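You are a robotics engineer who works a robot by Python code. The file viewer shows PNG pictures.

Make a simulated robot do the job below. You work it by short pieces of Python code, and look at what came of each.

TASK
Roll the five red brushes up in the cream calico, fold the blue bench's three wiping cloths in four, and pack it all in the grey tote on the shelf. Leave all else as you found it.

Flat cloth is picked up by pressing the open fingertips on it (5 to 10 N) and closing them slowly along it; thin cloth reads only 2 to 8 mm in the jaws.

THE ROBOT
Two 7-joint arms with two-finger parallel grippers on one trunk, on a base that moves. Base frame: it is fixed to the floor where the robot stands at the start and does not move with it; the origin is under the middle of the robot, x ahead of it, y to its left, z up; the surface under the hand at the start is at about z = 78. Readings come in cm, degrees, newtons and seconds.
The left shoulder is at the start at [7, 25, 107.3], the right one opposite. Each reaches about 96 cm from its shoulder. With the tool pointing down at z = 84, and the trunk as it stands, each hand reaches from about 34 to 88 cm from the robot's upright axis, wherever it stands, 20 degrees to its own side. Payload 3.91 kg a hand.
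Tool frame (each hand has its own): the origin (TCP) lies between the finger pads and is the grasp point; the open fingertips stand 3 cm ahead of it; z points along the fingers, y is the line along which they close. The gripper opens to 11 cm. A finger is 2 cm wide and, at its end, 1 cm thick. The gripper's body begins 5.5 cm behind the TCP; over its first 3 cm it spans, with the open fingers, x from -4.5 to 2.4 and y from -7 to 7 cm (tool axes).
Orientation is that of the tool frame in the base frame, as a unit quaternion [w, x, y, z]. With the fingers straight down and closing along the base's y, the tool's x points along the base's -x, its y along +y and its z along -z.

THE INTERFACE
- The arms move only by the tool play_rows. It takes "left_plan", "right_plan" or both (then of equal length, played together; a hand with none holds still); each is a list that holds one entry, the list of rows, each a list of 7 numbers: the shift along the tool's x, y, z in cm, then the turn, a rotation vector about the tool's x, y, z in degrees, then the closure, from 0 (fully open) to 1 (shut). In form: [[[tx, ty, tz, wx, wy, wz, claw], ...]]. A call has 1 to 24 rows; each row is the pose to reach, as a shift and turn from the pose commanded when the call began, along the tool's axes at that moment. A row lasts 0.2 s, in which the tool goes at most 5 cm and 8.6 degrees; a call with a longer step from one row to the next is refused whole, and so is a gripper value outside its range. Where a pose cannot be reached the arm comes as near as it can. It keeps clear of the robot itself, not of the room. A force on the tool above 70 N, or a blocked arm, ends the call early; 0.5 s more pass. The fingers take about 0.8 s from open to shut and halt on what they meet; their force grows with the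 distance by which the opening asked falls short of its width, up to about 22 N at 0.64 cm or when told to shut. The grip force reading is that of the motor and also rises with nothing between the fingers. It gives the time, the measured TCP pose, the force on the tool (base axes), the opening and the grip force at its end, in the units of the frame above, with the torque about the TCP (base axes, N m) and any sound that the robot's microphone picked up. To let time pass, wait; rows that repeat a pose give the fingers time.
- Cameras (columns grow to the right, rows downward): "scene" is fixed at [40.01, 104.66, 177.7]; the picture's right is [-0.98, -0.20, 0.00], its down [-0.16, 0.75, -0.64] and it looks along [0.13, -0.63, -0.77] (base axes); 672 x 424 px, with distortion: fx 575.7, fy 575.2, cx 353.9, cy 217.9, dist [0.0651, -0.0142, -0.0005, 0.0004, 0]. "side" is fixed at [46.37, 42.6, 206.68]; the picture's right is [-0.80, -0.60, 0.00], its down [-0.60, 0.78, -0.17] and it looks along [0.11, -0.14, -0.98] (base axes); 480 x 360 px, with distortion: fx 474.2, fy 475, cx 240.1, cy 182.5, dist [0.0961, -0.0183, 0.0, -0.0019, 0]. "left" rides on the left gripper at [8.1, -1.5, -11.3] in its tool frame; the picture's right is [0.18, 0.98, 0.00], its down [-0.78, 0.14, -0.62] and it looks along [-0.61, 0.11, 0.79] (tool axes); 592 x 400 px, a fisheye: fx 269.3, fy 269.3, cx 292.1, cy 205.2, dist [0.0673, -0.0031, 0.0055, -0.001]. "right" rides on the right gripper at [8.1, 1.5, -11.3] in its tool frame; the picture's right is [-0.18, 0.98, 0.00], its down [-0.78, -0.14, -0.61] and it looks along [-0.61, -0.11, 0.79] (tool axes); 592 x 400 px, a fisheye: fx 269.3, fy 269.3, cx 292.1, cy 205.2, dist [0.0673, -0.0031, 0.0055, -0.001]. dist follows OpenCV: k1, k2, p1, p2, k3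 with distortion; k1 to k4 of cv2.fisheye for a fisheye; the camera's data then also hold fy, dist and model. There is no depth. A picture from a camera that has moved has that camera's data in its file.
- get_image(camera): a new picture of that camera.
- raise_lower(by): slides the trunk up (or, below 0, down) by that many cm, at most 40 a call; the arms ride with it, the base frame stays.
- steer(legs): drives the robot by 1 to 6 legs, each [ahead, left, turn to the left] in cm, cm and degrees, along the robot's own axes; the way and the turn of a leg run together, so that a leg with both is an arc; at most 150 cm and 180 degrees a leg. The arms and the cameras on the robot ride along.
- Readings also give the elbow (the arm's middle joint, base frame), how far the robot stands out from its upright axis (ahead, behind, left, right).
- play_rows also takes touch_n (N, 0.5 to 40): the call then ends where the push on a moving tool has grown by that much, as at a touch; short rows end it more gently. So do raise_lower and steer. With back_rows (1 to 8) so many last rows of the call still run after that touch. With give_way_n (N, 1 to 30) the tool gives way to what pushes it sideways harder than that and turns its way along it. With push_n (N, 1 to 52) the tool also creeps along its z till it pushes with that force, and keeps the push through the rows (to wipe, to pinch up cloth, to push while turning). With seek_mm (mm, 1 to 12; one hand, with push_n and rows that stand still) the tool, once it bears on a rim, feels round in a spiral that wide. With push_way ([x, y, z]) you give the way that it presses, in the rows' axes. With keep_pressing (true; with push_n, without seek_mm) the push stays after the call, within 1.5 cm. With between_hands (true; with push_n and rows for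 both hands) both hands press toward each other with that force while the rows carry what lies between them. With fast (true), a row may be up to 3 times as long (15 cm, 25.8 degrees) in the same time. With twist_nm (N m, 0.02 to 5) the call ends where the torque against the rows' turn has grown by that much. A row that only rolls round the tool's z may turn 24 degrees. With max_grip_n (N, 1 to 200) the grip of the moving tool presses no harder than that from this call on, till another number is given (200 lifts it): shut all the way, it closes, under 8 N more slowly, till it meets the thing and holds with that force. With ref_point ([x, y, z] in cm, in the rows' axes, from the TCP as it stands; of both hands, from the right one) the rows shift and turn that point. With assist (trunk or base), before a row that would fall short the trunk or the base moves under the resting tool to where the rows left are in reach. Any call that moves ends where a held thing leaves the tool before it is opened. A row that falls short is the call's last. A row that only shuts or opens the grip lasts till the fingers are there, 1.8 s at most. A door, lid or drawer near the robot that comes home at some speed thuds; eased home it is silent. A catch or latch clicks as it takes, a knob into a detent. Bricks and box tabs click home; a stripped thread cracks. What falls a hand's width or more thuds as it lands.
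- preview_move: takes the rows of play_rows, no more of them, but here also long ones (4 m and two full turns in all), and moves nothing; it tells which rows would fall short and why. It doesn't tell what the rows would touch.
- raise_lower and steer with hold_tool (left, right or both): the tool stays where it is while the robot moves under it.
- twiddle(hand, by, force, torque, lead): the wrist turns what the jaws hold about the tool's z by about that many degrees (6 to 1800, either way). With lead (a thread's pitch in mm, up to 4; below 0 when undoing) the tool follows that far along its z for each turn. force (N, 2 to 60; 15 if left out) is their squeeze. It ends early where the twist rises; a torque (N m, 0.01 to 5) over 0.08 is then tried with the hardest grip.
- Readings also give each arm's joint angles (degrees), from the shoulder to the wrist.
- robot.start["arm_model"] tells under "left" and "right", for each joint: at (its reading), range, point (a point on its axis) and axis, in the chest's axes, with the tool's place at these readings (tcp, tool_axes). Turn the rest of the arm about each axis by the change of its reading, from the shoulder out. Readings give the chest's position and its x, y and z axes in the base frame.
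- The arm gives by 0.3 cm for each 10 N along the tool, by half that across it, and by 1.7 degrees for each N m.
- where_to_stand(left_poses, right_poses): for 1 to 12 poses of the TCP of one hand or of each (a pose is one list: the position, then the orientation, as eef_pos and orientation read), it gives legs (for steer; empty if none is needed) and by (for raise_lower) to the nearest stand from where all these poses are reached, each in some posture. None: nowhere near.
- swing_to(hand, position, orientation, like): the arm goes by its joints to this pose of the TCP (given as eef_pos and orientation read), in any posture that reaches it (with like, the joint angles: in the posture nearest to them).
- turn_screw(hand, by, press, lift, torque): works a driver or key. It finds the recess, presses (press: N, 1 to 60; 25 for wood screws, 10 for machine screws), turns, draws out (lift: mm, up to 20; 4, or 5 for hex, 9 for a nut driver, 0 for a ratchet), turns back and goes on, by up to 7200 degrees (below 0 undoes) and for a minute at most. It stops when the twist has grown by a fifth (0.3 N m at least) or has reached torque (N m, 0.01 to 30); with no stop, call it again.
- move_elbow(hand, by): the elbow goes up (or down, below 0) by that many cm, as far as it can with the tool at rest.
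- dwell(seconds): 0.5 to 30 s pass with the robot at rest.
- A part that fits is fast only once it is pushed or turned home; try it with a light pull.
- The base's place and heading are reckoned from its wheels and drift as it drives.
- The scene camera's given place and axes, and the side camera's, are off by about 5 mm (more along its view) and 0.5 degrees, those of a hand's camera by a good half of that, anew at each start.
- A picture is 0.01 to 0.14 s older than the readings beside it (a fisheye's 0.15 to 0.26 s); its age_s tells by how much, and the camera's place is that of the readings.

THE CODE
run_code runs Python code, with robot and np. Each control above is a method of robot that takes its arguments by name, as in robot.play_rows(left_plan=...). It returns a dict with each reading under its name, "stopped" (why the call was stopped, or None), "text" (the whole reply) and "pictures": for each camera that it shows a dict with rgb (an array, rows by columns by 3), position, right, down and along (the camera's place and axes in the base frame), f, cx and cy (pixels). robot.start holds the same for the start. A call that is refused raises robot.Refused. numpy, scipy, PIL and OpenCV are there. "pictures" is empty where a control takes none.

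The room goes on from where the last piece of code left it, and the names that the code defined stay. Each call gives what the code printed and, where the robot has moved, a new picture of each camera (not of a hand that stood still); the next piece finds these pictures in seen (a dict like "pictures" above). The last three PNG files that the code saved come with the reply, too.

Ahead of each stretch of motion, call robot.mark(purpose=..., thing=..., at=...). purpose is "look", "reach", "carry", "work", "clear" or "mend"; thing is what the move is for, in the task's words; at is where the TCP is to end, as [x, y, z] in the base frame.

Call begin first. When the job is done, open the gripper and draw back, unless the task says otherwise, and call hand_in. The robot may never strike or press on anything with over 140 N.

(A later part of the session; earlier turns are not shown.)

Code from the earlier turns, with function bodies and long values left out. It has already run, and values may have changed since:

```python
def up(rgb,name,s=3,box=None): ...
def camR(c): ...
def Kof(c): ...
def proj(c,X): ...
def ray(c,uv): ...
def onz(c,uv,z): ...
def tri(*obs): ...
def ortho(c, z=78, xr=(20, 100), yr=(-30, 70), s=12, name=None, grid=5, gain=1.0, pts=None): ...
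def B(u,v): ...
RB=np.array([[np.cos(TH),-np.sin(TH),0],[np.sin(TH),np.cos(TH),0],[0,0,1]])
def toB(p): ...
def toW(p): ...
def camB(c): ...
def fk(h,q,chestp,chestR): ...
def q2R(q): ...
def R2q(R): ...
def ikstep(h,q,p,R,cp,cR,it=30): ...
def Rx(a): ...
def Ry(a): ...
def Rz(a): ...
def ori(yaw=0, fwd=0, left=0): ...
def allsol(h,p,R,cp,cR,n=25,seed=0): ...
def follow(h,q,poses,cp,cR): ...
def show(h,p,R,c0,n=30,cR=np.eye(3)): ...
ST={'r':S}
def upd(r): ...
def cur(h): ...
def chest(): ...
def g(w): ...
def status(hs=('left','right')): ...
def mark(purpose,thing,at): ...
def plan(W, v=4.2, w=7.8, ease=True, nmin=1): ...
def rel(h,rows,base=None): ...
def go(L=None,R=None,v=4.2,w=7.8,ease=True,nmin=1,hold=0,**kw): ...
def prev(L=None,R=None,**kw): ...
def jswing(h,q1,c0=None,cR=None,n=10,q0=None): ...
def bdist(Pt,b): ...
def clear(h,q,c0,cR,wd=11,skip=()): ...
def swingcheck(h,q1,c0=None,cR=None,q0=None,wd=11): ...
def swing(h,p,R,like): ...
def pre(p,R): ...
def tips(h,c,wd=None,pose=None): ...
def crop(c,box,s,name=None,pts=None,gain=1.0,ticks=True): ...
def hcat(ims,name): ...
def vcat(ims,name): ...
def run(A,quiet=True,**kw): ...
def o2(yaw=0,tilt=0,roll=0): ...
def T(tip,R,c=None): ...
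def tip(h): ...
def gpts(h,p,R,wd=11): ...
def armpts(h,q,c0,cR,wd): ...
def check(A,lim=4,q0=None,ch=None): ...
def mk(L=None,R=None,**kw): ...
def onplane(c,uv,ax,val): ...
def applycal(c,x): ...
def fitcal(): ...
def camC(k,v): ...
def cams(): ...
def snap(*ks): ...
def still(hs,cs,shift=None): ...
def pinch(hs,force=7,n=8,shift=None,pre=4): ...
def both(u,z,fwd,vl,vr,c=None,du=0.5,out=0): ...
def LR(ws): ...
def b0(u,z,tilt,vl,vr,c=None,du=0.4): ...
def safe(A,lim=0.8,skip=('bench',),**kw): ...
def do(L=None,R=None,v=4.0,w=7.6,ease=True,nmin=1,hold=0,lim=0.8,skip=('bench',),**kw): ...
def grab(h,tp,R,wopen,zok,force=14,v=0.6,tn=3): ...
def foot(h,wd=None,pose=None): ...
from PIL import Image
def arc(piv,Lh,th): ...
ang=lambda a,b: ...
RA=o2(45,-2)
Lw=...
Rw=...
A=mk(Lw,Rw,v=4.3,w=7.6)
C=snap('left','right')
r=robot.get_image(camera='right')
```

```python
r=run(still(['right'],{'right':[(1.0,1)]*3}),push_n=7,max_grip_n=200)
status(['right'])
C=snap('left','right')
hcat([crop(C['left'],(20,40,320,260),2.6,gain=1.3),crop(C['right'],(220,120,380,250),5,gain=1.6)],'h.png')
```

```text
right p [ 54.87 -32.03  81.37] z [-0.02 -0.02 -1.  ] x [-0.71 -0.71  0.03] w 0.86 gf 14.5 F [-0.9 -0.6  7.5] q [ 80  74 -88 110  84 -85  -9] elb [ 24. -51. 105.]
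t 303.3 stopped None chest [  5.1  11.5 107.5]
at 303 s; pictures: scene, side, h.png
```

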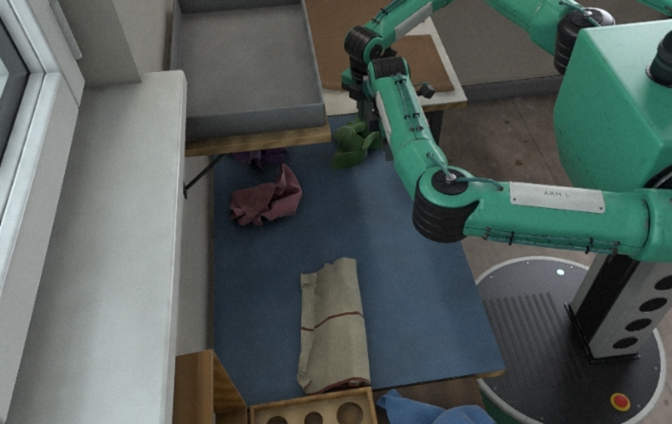

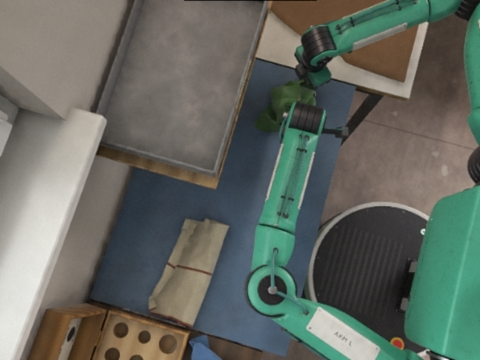

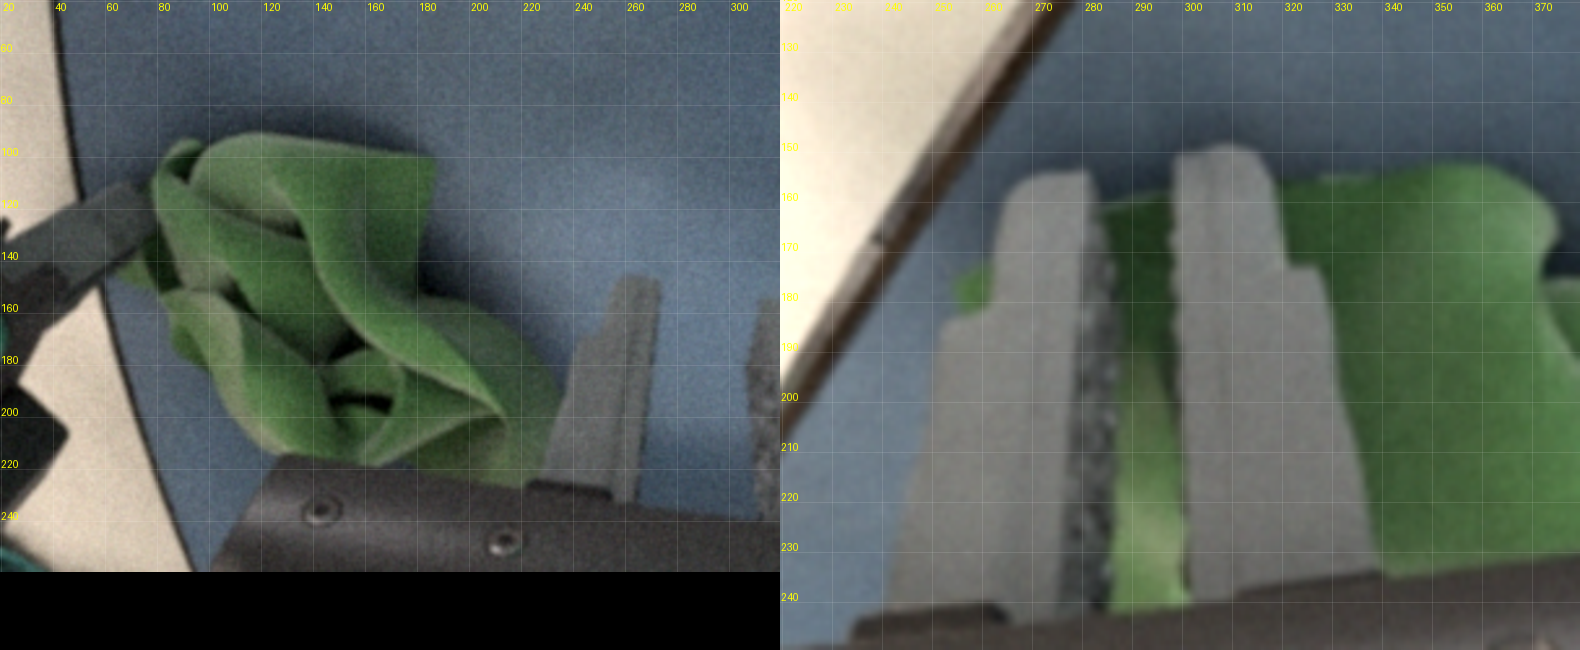

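```python
mark('carry','green wiping cloth',(54.5,-33,84))
r=go(None,[T((54.6,-32.6,81.0),o2(35,-2,0))],v=1.5)
status(['right'])
C=snap('left','right')
hcat([crop(C['left'],(20,40,320,260),2.6,gain=1.3),crop(C['right'],(220,100,420,250),4,gain=1.6)],'h.png')
```

```text
right p [ 54.63 -32.55  83.74] z [-0.03 -0.02 -1.  ] x [-0.82 -0.58  0.03] w 0.84 gf 14.7 F [-0.1 -0.2  0.1] q [ 81  75 -87 111  86 -88   0] elb [ 23. -52. 106.]
t 304.5 stopped None chest [  5.2  11.5 107.5]
at 305 s; pictures: scene, right, side, h.png
```

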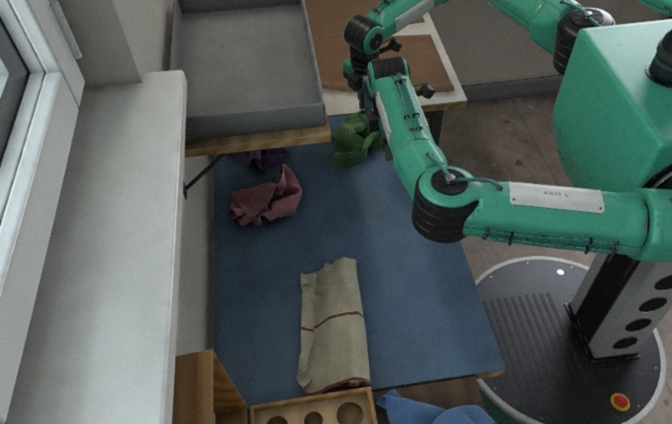

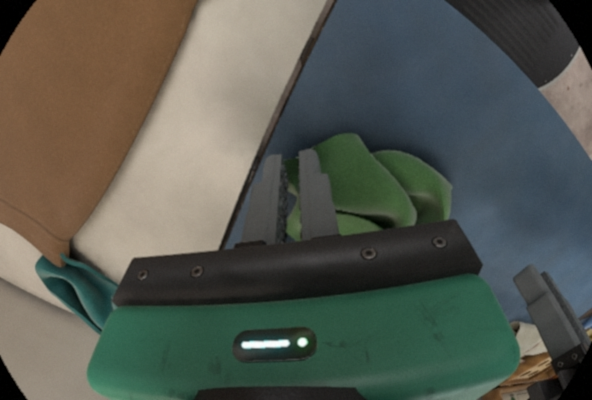

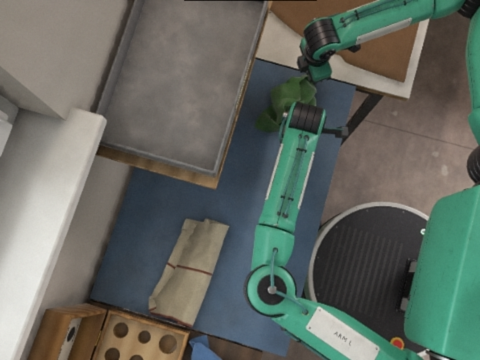

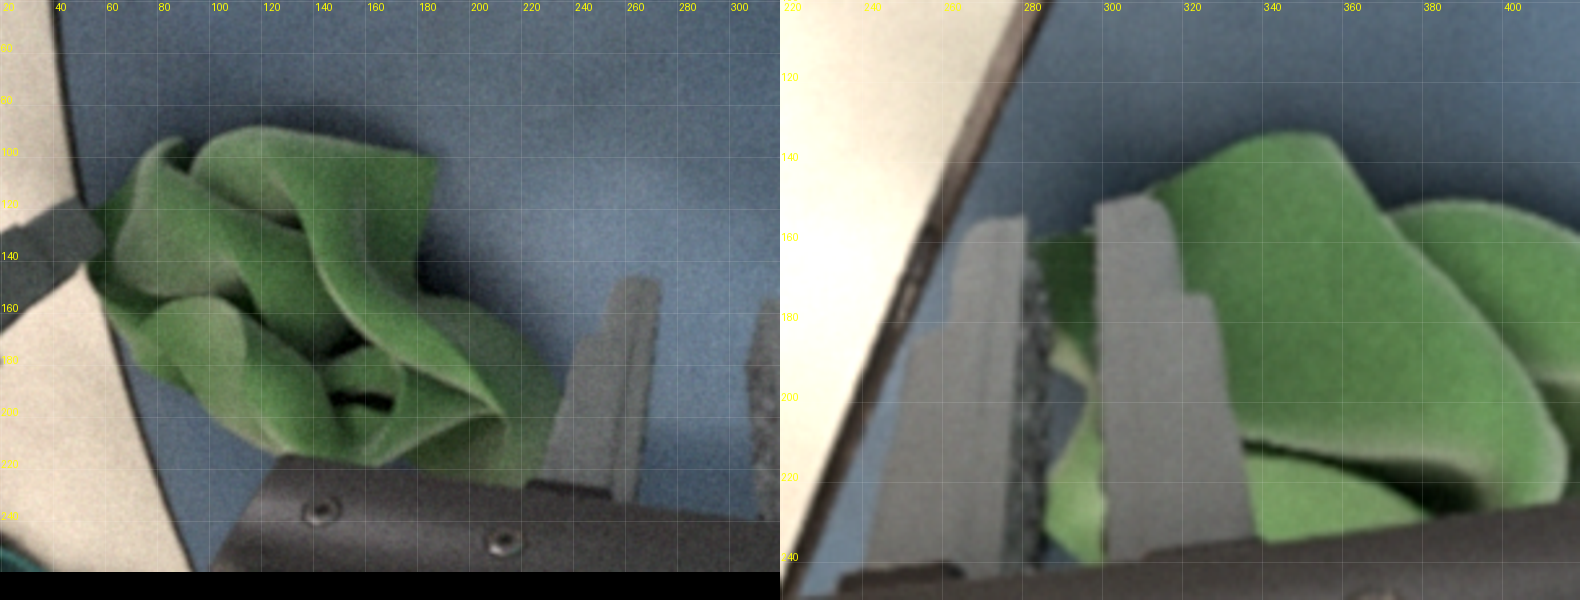

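```python
Lw=[T((51.6,-15.5,83.8),o2(0,-2),g(2.3)),T((51.1,-20.3,83),o2(0,-2)),T((51.0,-21.2,81.3),o2(0,-2))]
Rw=[T((54.2,-33.2,81.5),o2(20,0,14)),T((54,-33.5,81.8),o2(8,0,24)),T((54,-33.5,81.8),o2(5,0,26))]
A=mk(Lw,Rw,v=3,w=7.6)
if safe(A,0.5,('bench','white')):
    mark('reach','green wiping cloth',(51,-21.2,84.3))
    r=run(A); status()
    C=snap('left','right')
    hcat([crop(C['left'],(150,60,430,260),2.8,gain=1.4,pts=proj(C['left'],foot('left')-[0,0,3.2])),crop(C['right'],(170,40,450,260),2.6,gain=1.3)],'h.png')
```

```text
NOT OK rows 7 arm-arm 7.2 {} [('left', 'ik', 4, 1.0, [87, -23, -90, 62, 89, -89, 86]), ('left', 'ik', 5, 4.2, [82, -23, -86, 60, 85, -93, 86])] [('left', 'ik', 6, 5.4, [82, -23, -86, 59, 85, -93, 86])] {'left': [82, -23, -86, 59, 85, -93, 86], 'right': [77, 81, -84, 100, 112, -78, 10]}
at 305 s; pictures: none, as the robot has not moved
```

```python
C=snap('scene','side')
print([onz(C['scene'],p,0).round(0) for p in [(475,103),(520,96),(565,88)]])
print('white leg',onz(C['scene'],(432,165),40).round(0),'white corner',onz(C['scene'],(466,100),78).round(1))
print('base rim',[onz(C['side'],p,18).round(0) for p in [(305,275),(330,222),(385,200),(380,358)]])
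print(robot.where_to_stand(left_poses=[list(toW((51,-21.2,81)))+R2q(RB@o2(0,-2)), list(toW((50,25,81)))+R2q(RB@o2(0,-2))],right_poses=[list(toW((54,-33,84)))+R2q(RB@o2(0,0))])['text'])
Image.fromarray(C['side']['rgb']).resize((1200,900),Image.LANCZOS).save('sd.png')
```

```text
[array([ -14., -127.,    0.]), array([ -36., -129.,    0.]), array([ -59., -131.,    0.])]
white leg [ 29. -50.  40.] white corner [ 26.7 -35.3  78. ]
base rim [array([32., 19., 18.]), array([28., -4., 18.]), array([ 10., -19.,  18.]), array([-3., 40., 18.])]
legs: [[7.5, -7.5, 0.0]]
by: 0.0
at 305 s; pictures: scene, side, sd.png
```

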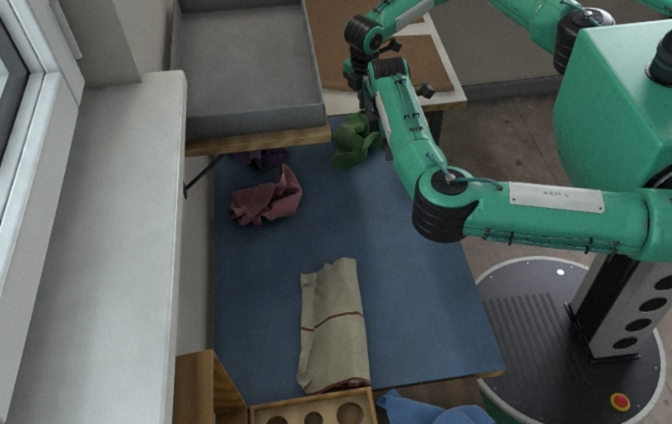

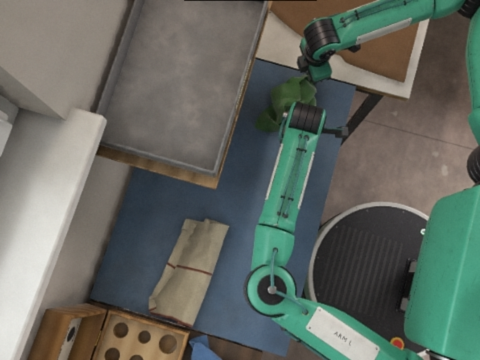

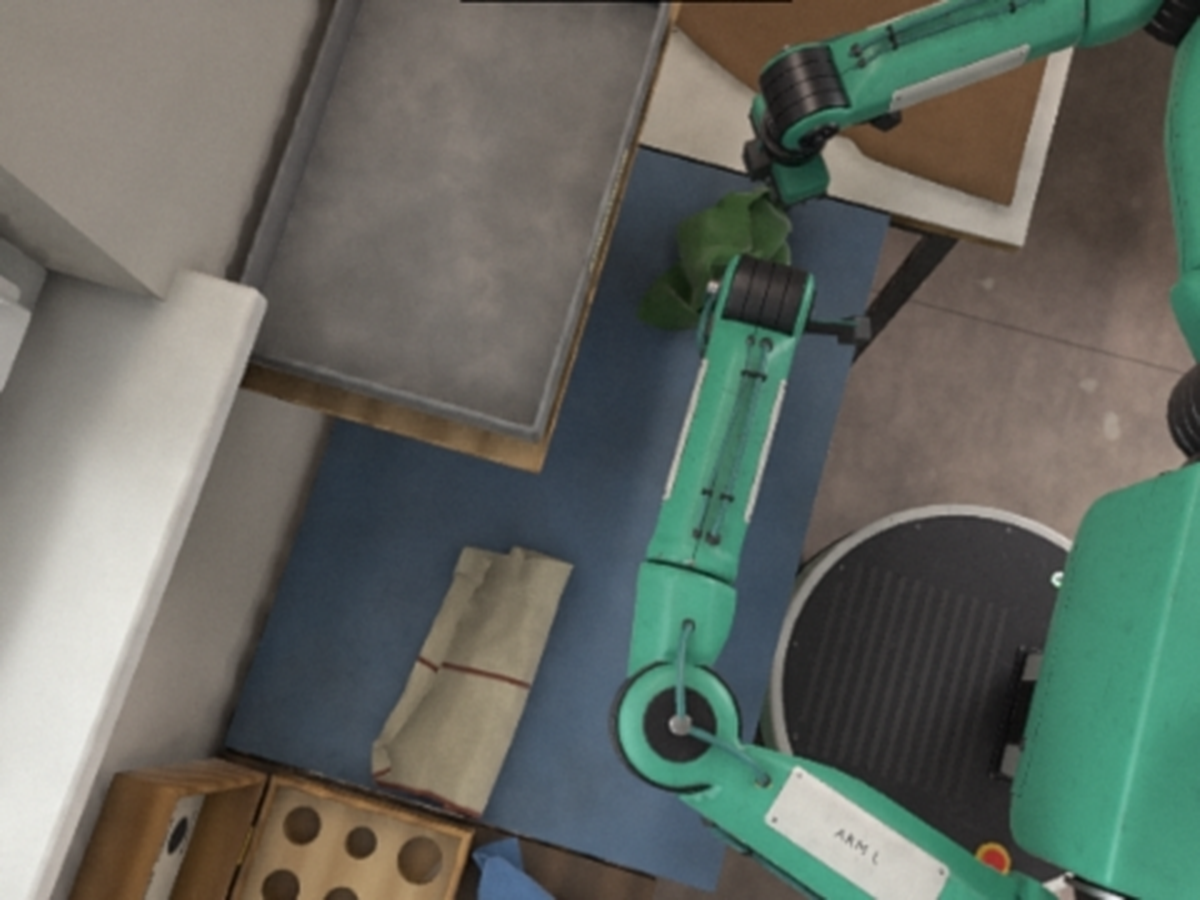

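```python
mark('reach','green wiping cloth',(52.4,-11,87))
r=upd(robot.steer(legs=[[0,-17,0]],hold_tool='both'))
print(r['stopped']); status(); print([l for l in r['text'].split('\n') if l.startswith(('robot x','stands'))])
C=snap()
print('B',onz(C['left'],(189,101),78.1).round(1))
hcat([crop(C['left'],(20,40,320,260),2.6,gain=1.3),crop(C['right'],(220,100,420,250),4,gain=1.6)],'h.png')
```

```text
None
left p [ 52.38 -11.1   86.94] z [-0.04 -0.   -1.  ] x [-1.   -0.01  0.04] w 2.21 gf 0.0 F [-0.  -0.1 -0.4] q [ 91  12 -93 103  92 -86  91] elb [ 51.  26. 108.]
right p [ 54.54 -32.56  83.67] z [-0.03 -0.02 -1.  ] x [-0.82 -0.58  0.04] w 0.84 gf 14.4 F [ 0.3 -0.1  0.1] q [ 82  58 -88 118  85 -90  25] elb [ 34. -63. 104.]
t 308.6 stopped None chest [  5.1  -5.4 107.4]
['robot x, y, heading: [6.09, -3.3, 19.7]', 'stands out: [56.0, 29.0, 37.0, 65.0]']
B [ 50.8 -19.5  78.1]
at 309 s; pictures: scene, side, h.png
```

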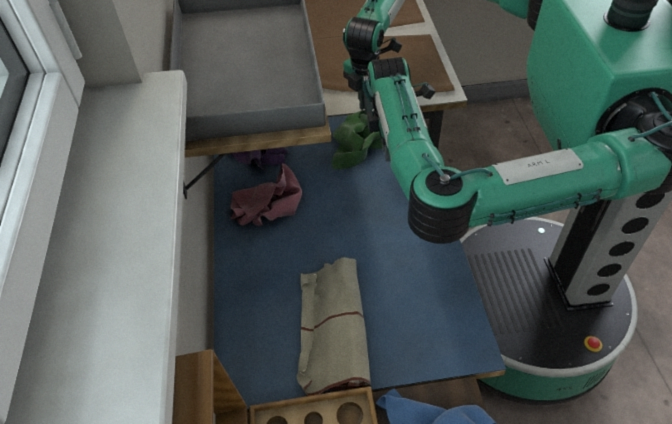

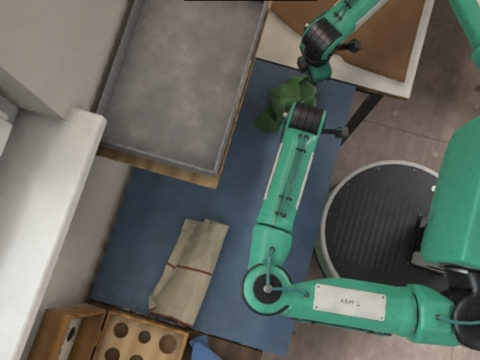

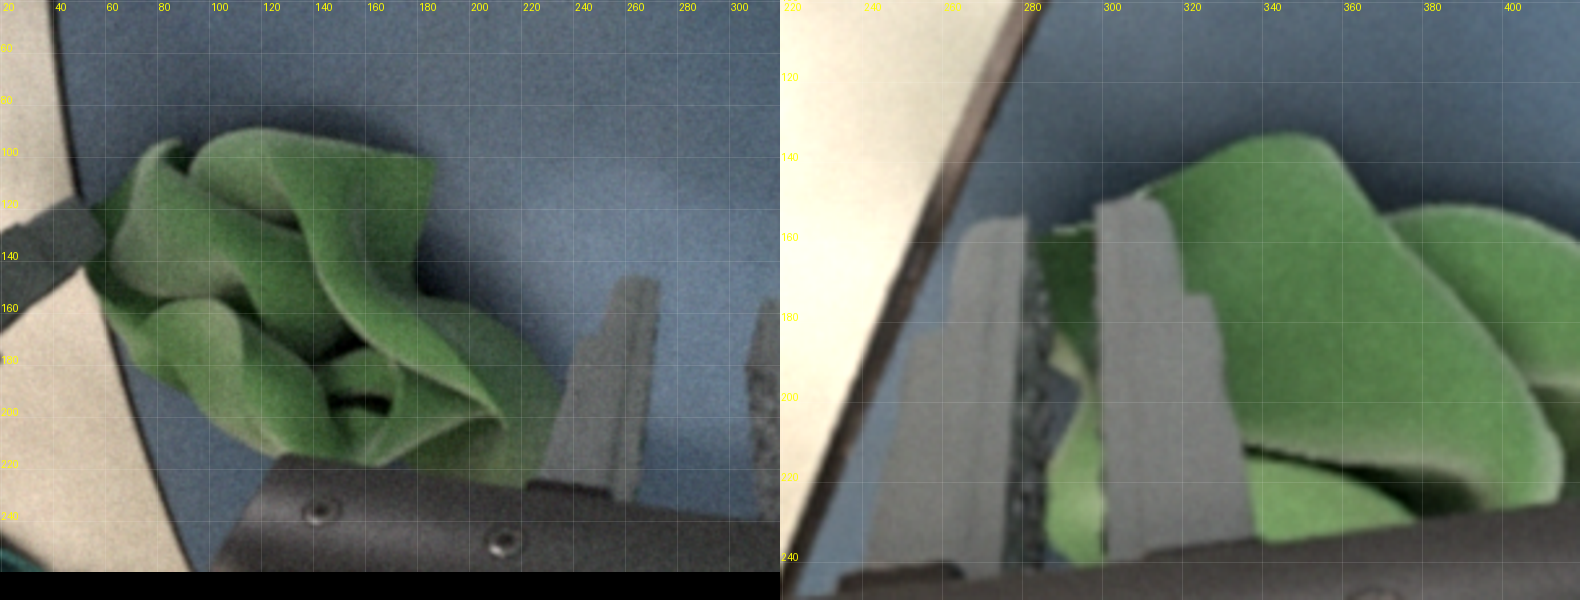

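```python
Lw=[T((51.6,-15.5,83.8),o2(0,-2),g(2.3)),T((51.1,-20.3,83),o2(0,-2)),T((51.0,-21.2,81.3),o2(0,-2))]
Rw=[T((54.2,-33.2,81.3),o2(22,0,12)),T((54,-33.4,81.6),o2(10,0,20)),T((54,-33.4,81.6),o2(7,0,21))]
A=mk(Lw,Rw,v=3,w=7.6)
if safe(A,0.5,('bench','white')):
    mark('reach','green wiping cloth',(51,-21.2,84.3))
    r=run(A); status()
    C=snap('left','right')
    hcat([crop(C['left'],(150,60,430,260),2.8,gain=1.4,pts=proj(C['left'],foot('left')-[0,0,3.2])),crop(C['right'],(170,40,450,260),2.6,gain=1.3)],'h.png')
```

```text
OK rows 6 arm-arm 4.9 {} [] [] {'left': [89, -2, -95, 91, 91, -85, 93], 'right': [76, 67, -82, 115, 100, -75, 38]}
  >> stopped in row 5 (right hand): the held thing left the tool; the commanded pose is now the measured one
left p [ 51.33 -19.05  86.27] z [-0.04 -0.   -1.  ] x [-1.    0.    0.04] w 2.21 gf 0.0 F [-0.3 -0.1  0.1] q [ 90   1 -93  94  92 -87  93] elb [ 52.  18. 107.]
right p [ 54.26 -34.24  84.36] z [-0.07  0.3  -0.95] x [-0.97 -0.23 -0.  ] w 0.0 gf 17.5 F [-0.1 -0.3  0.9] q [ 77  66 -82 115  98 -78  33] elb [ 29. -66. 104.]
t 309.9 stopped stopped in row 5 (right hand): the held thing left the tool; the commanded pose is now the measured one chest [  5.1  -5.4 107.4]
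at 310 s; pictures: scene, right, left, side, h.png
```

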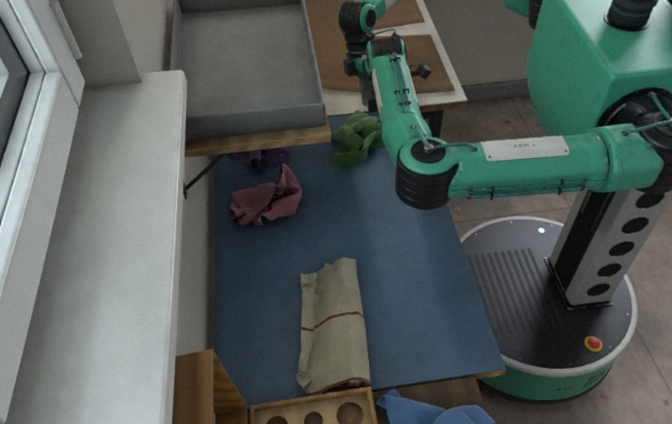

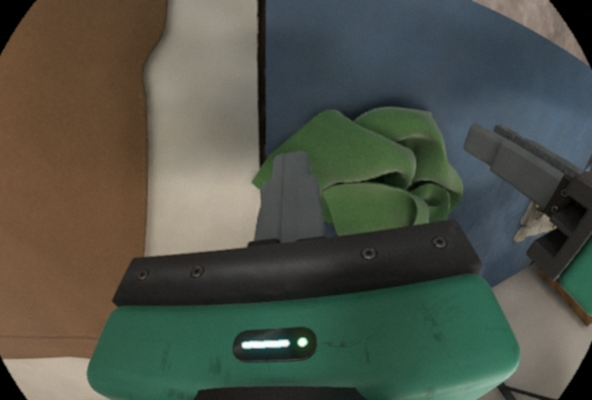

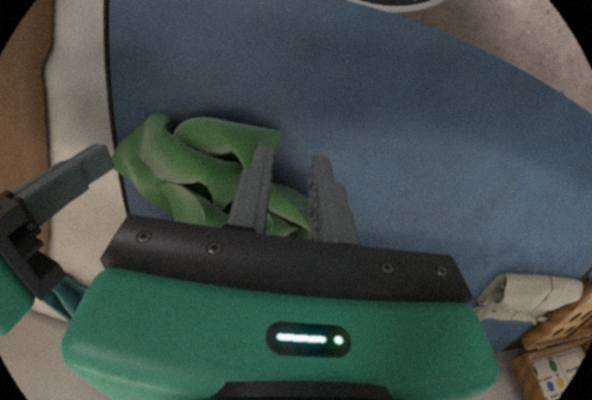

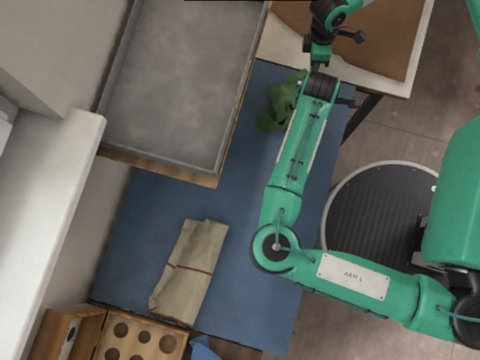

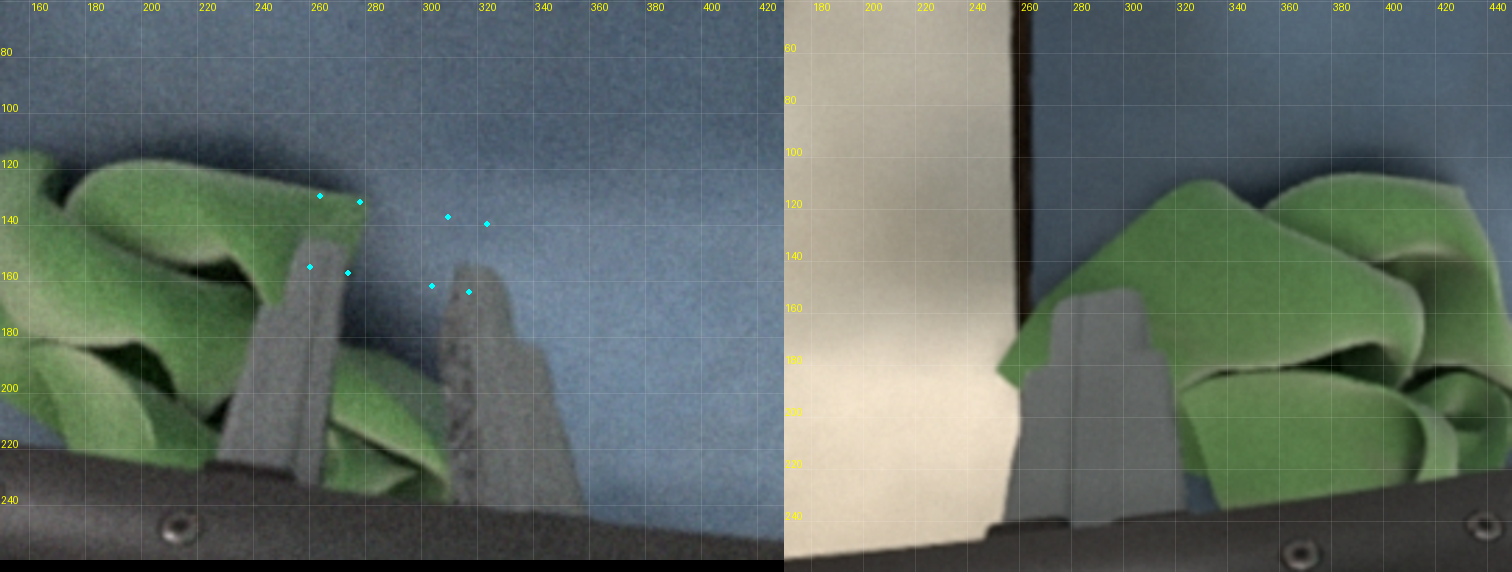

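```python
print('B',[onz(C['left'],p,78.1).round(1) for p in [(281,130),(240,122),(205,117),(270,168)]])
print('B tri',tri((C['left'],(281,130)),(C['right'],(432,112))))
print('A',onz(C['right'],(251,181),78.4).round(1), 'ruffle',tri((C['left'],(163,114)),(C['right'],(331,109))))
print(tip('left'),tip('right'))
```

```text
B [array([ 50.8, -19.9,  78.1]), array([ 50.6, -23.1,  78.1]), array([ 50.6, -25.9,  78.1]), array([ 54.2, -20.3,  78.1])]
B tri (array([ 50.99, -19.91,  78.55]), [0.34, 0.34])
A [ 56.4 -35.4  78.4] ruffle (array([ 51.1 , -29.41,  77.97]), [0.32, 0.32])
[ 51.22 -19.07  83.27] [ 54.05 -33.33  81.51]
at 310 s; pictures: none, as the robot has not moved
```

```python
Rn=o2(0,-2)
Lw=[T((51.2,-22.0,82.8),Rn,g(4.0)),T((51.2,-23.1,81.3),Rn)]
Rw=[T((54.5,-36,83),o2(14,0,15),g(2.5)),T((55,-37.5,84),o2(20,0,12),g(4.0))]
A=mk(Lw,Rw,v=2.5,w=7.6)
if safe(A,0.5,('bench','white')):
    mark('mend','green wiping cloth',(51.2,-23.1,81))
    r=run(A)
    r=go([T((51.2,-23.1,78.4),Rn)],None,v=1.0,touch_n=3,ease=False); print(tip('left').round(2),r['stopped'])
    C0=snap('left','right')
    r=pinch(['left'],n=8,pre=3,shift={'left':(0,-0.8,0)}); status()
    C=snap('left','right')
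    vcat([hcat([crop(c['left'],(150,80,430,250),2.8,gain=1.4),crop(c['right'],(270,40,550,210),2.8,gain=1.3)],'h.png') for c in (C0,C)],'h.png')
```

```text
OK rows 4 arm-arm 5.0 {} [] [] {'left': [88, -5, -94, 87, 90, -86, 92], 'right': [81, 67, -81, 112, 97, -86, 25]}
[ 51.23 -23.05  78.37] None
left p [ 51.28 -23.8   81.02] z [-0.03  0.   -1.  ] x [-1.   -0.    0.03] w 0.44 gf 4.9 F [-0.2  2.   6.9] q [ 85  -6 -96  85  88 -84  92] elb [ 51.  13. 104.]
right p [ 55.14 -38.15  86.96] z [-0.07  0.2  -0.98] x [-0.94 -0.34  0.  ] w 3.99 gf 0.0 F [-0.2 -0.3  0.4] q [ 80  67 -80 113  97 -86  25] elb [ 29. -66. 105.]
t 316.1 stopped None chest [  5.   -5.4 107.4]
at 316 s; pictures: scene, right, left, side, h.png
```

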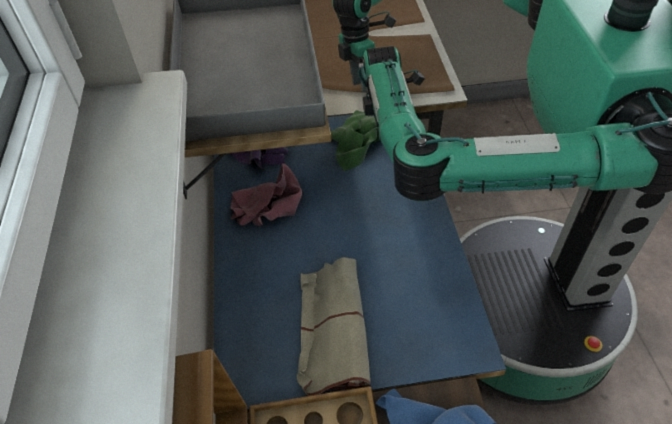

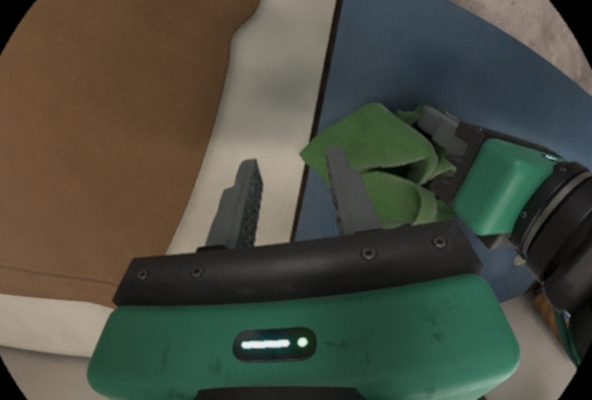

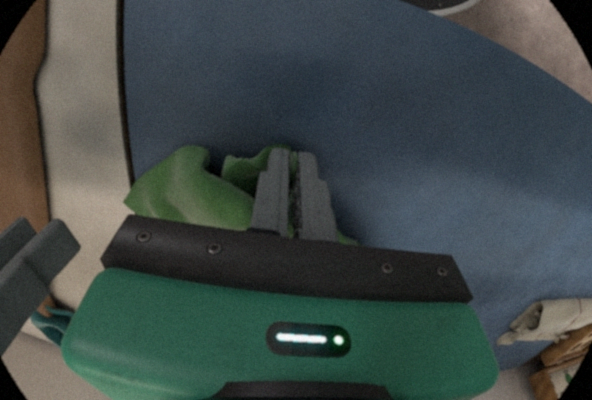

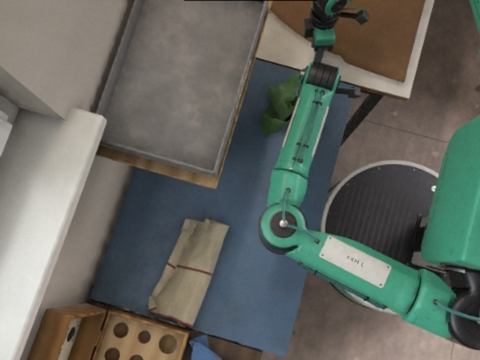

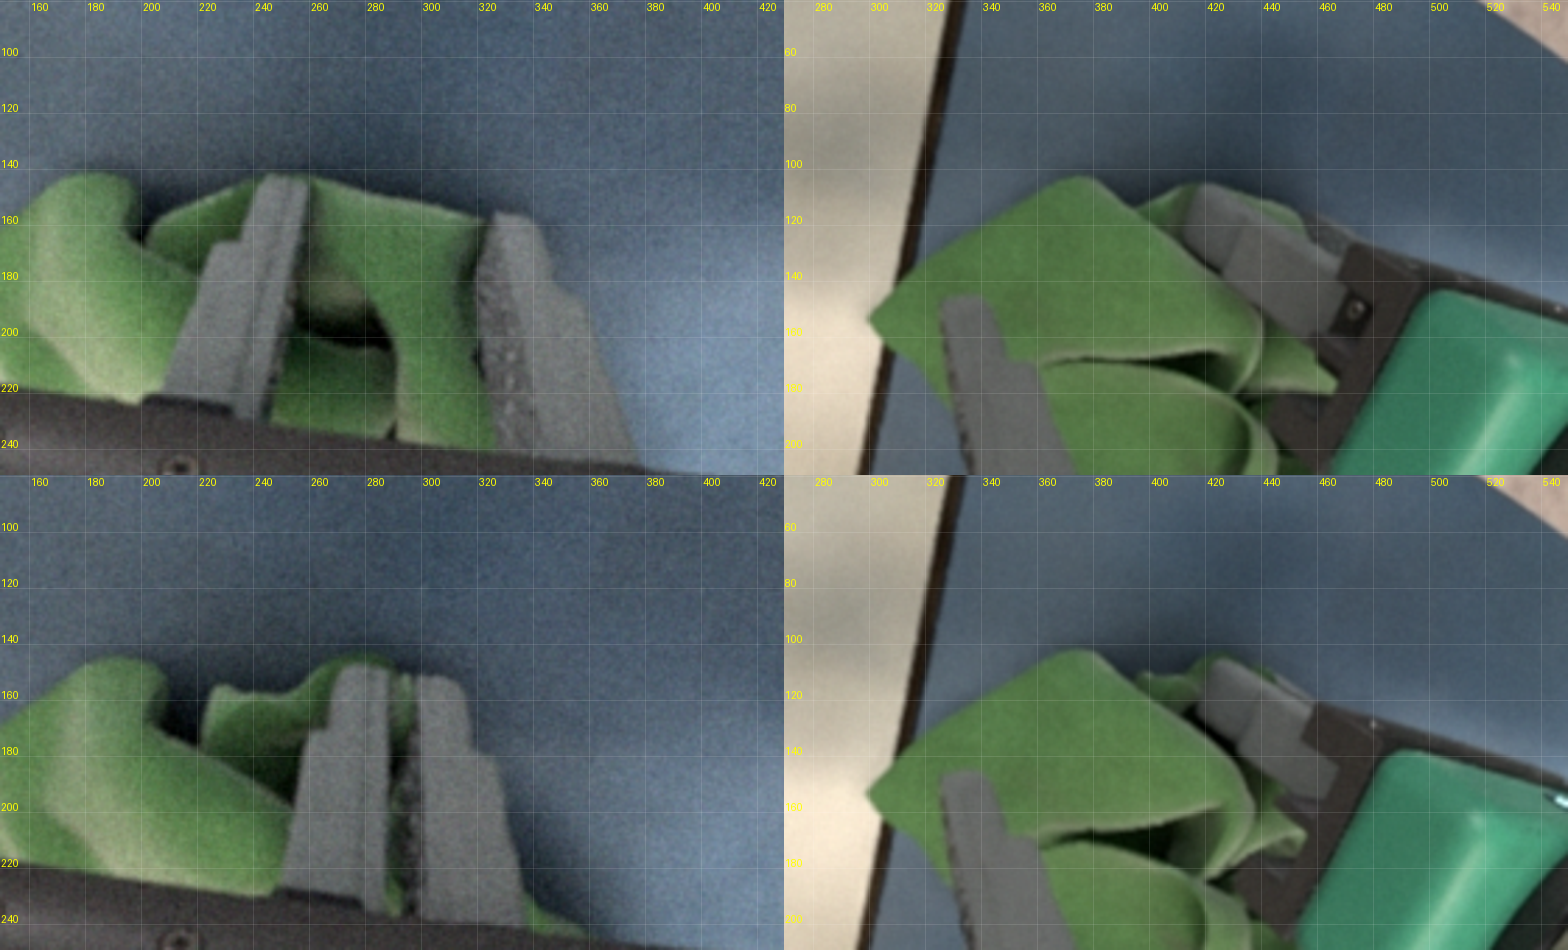

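```python
mark('work','spread the green wiping cloth',(50,-10,86))
r=do([T((51,-22.5,81),Rn),T((50,-17,83.5),Rn),T((49.5,-10,83.5),Rn)],None,v=2.5)
status(['left'])
C=snap()
hcat([crop(C['left'],(100,60,380,250),2.8,gain=1.4),crop(C['right'],(270,40,550,230),2.8,gain=1.3)],'h.png')
ortho(C['side'],78.3,(42,70),(-38,2),24,'o_side.png',gain=1.4,grid=2);
```

```text
OK rows 8 arm-arm 4.8 {} [] [] {'left': [90, 14, -93, 108, 91, -87, 94]}
left p [ 49.62 -10.    86.19] z [-0.04 -0.   -1.  ] x [-1.    0.    0.04] w 0.42 gf 4.6 F [0.  0.1 0. ] q [ 89  14 -93 108  90 -87  95] elb [ 51.  27. 107.]
t 318.1 stopped None chest [  5.1  -5.4 107.7]
at 318 s; pictures: scene, left, side, h.png, o_side.png
```

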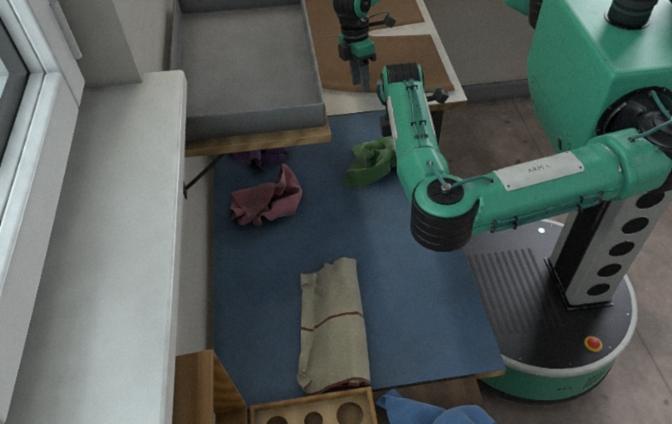

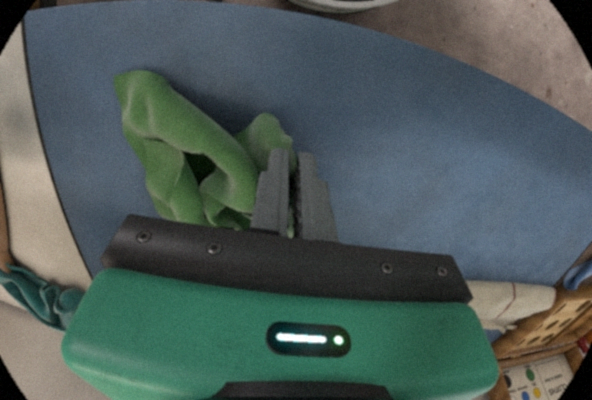

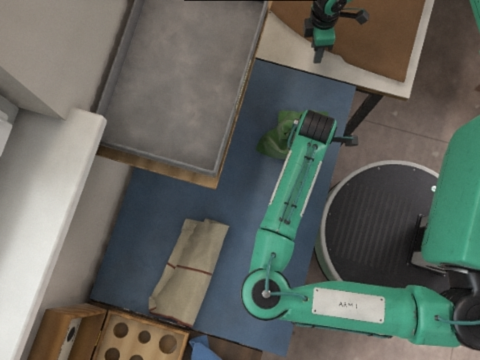

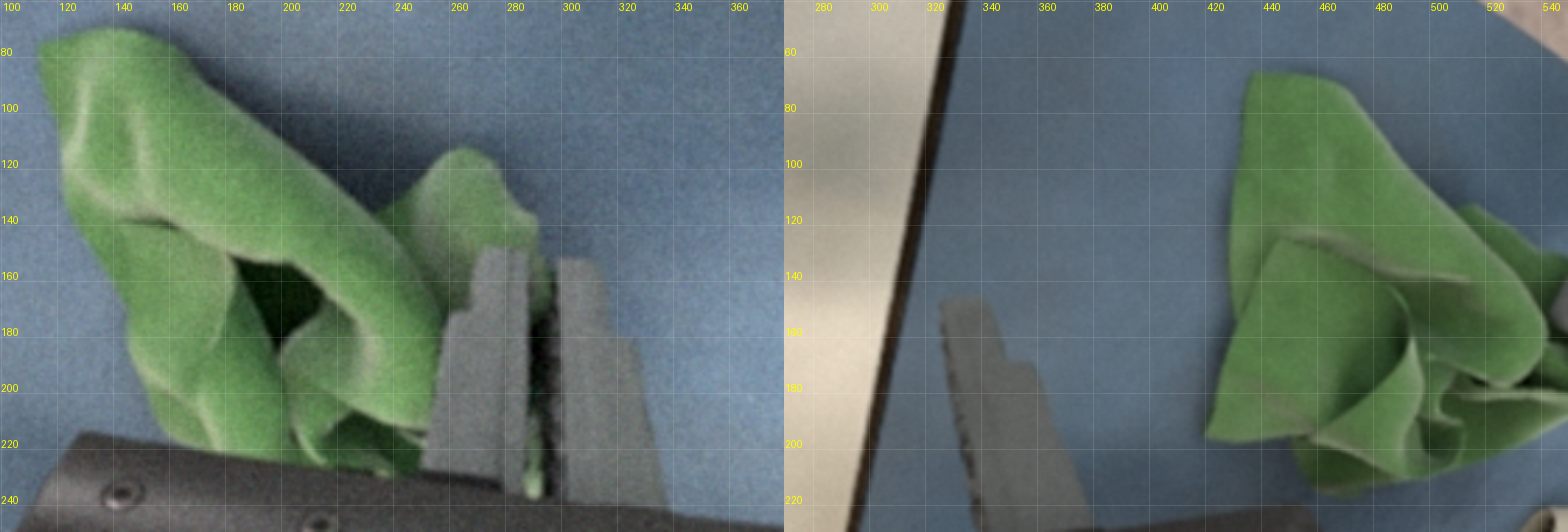

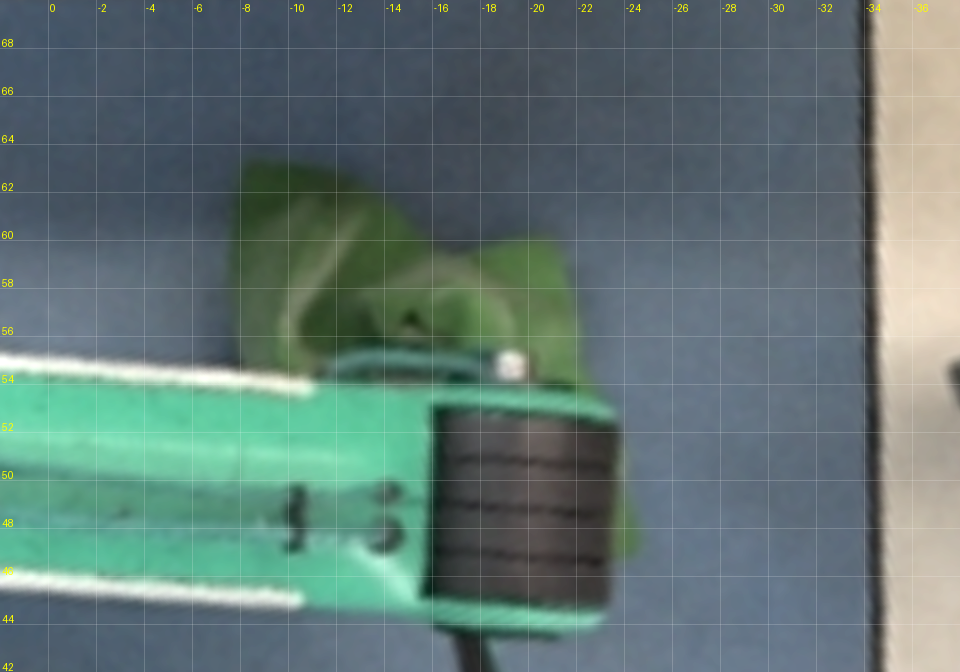

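```python
print('A',[onz(C['right'],p,78.4).round(1) for p in [(437,65),(460,66),(431,110)]],[onz(C['left'],p,78.1).round(1) for p in [(113,75),(135,70),(121,110)]])
print(tri((C['left'],(113,75)),(C['right'],(437,65))))
hcat([ortho(C['right'],78.4,(42,66),(-30,-6),28,gain=1.5,grid=2),ortho(C['left'],78.1,(42,66),(-30,-6),28,gain=1.5,grid=2)],'g.png');
```

```text
A [array([ 46.8, -24.8,  78.4]), array([ 46.2, -22.1,  78.4]), array([ 50.8, -23.9,  78.4])] [array([ 46.1, -24.5,  78.1]), array([ 45.6, -22.5,  78.1]), array([ 48.9, -24. ,  78.1])]
(array([ 46.44, -24.57,  78.  ]), [0.35, 0.35])
at 318 s; pictures: g.png
```

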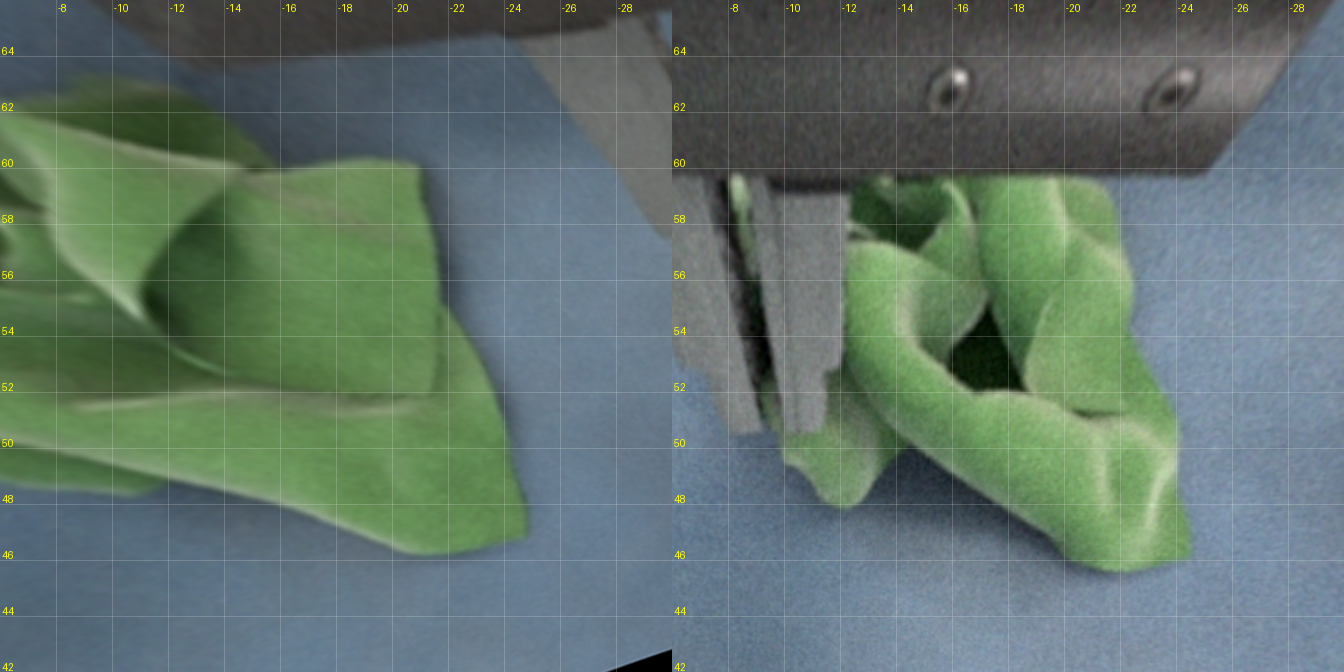

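```python
RA=o2(101,-2)
Rw=[T((52.5,-30,83.8),o2(60,0,5),g(3.6)),T((50,-25,82.8),o2(95,-2)),T((49.6,-23.7,80.8),RA)]
A=mk(None,Rw,v=3.5,w=7.8)
if safe(A,0.5,('bench','white')):
    mark('reach','green wiping cloth',(49.6,-23.7,81.4))
    r=run(A); status()
    C=snap('left','right')
    hcat([crop(C['left'],(60,30,340,230),2.8,gain=1.4),crop(C['right'],(170,60,450,260),2.8,gain=1.3,pts=proj(C['right'],foot('right')-[0,0,2.4]))],'h.png')
```

```text
OK rows 12 arm-arm 1.8 {} [] [] {'right': [80, 47, -87, 126, 81, -93, -23]}
left p [ 49.65 -10.04  86.2 ] z [-0.04  0.   -1.  ] x [-1.    0.    0.04] w 0.42 gf 4.7 F [ 0.1 -0.5  0. ] q [ 90  14 -93 108  91 -87  95] elb [ 51.  27. 107.]
right p [ 49.63 -23.54  83.81] z [ 0.01 -0.04 -1.  ] x [ 0.19 -0.98  0.04] w 3.7 gf 0.1 F [ 0.6 -0.2 -0.1] q [ 81  48 -88 126  82 -92 -23] elb [ 40. -59. 103.]
t 321.1 stopped None chest [  5.1  -5.4 107.3]
at 321 s; pictures: scene, right, side, h.png
```

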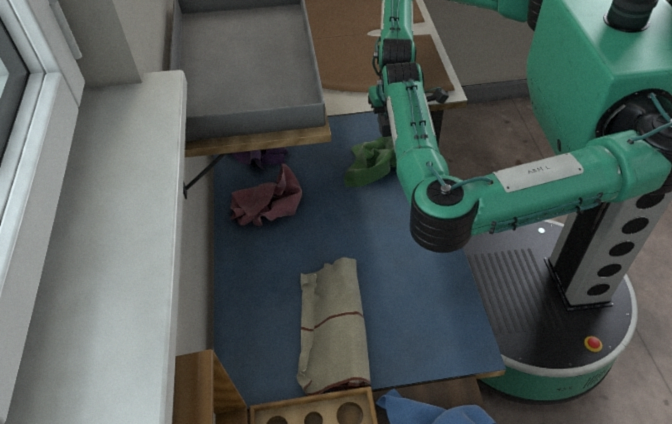

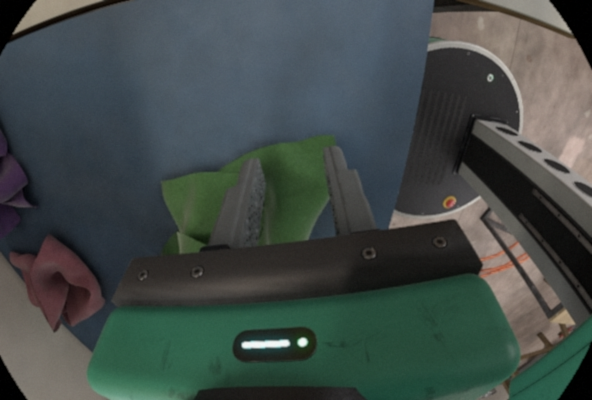

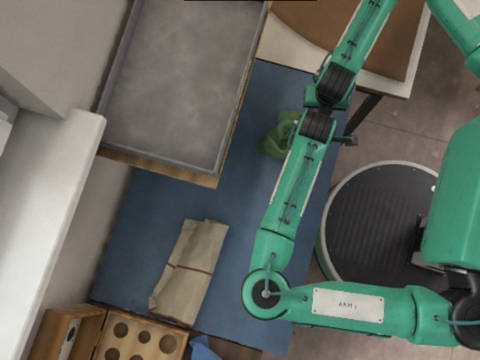

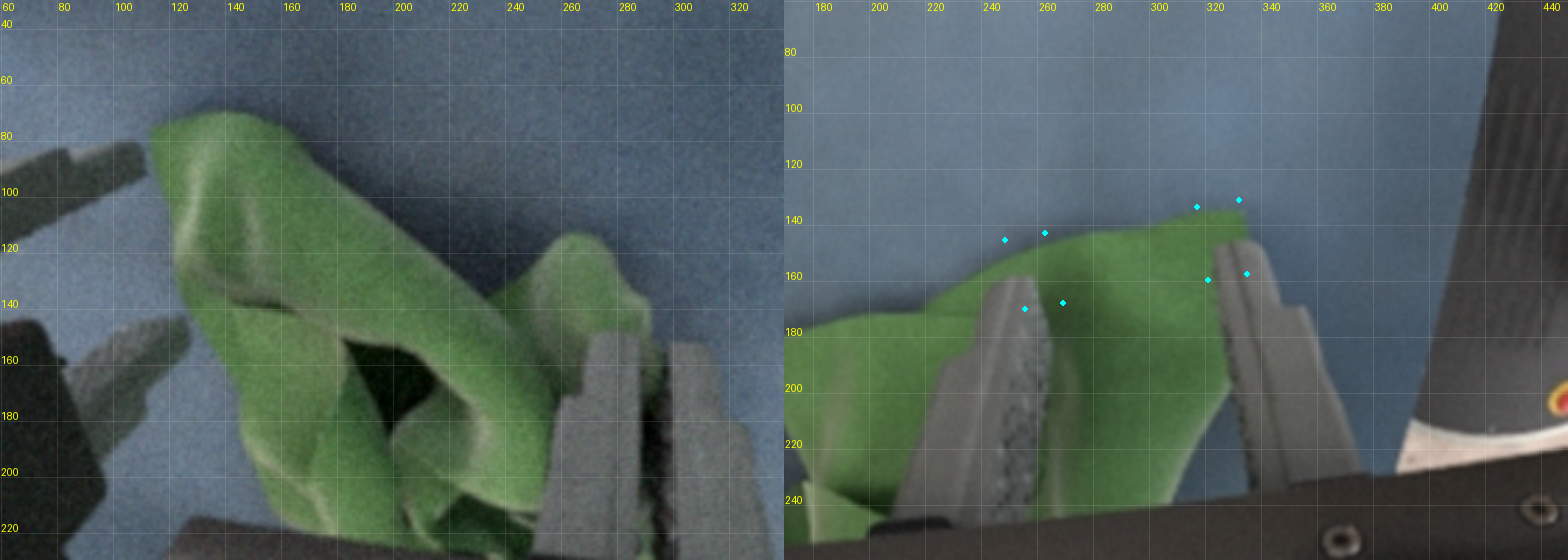

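```python
r=go(None,[T((49.6,-23.8,78.7),RA)],v=1.0,touch_n=3,ease=False); print(tip('right').round(2),r['stopped'])
mark('work','green wiping cloth',(49.6,-23.8,81.3))
r=pinch(['right'],n=7,pre=3); status()
C=snap('left','right')
hcat([crop(C['left'],(60,30,340,230),2.8,gain=1.4),crop(C['right'],(170,60,450,260),2.8,gain=1.3)],'h.png')
```

```text
[ 49.53 -23.83  78.66] None
left p [ 49.57 -10.06  86.25] z [-0.04  0.   -1.  ] x [-1.    0.    0.04] w 0.42 gf 4.4 F [ 0.5 -0.4 -0.1] q [ 90  14 -93 108  91 -87  95] elb [ 51.  27. 107.]
right p [ 49.54 -23.73  81.35] z [ 0.   -0.04 -1.  ] x [ 0.19 -0.98  0.04] w 0.78 gf 11.1 F [0.4 0.4 7.3] q [ 79  48 -89 126  79 -90 -23] elb [ 39. -59. 102.]
t 329.9 stopped None chest [  5.   -5.3 107.3]
at 330 s; pictures: scene, right, side, h.png
```

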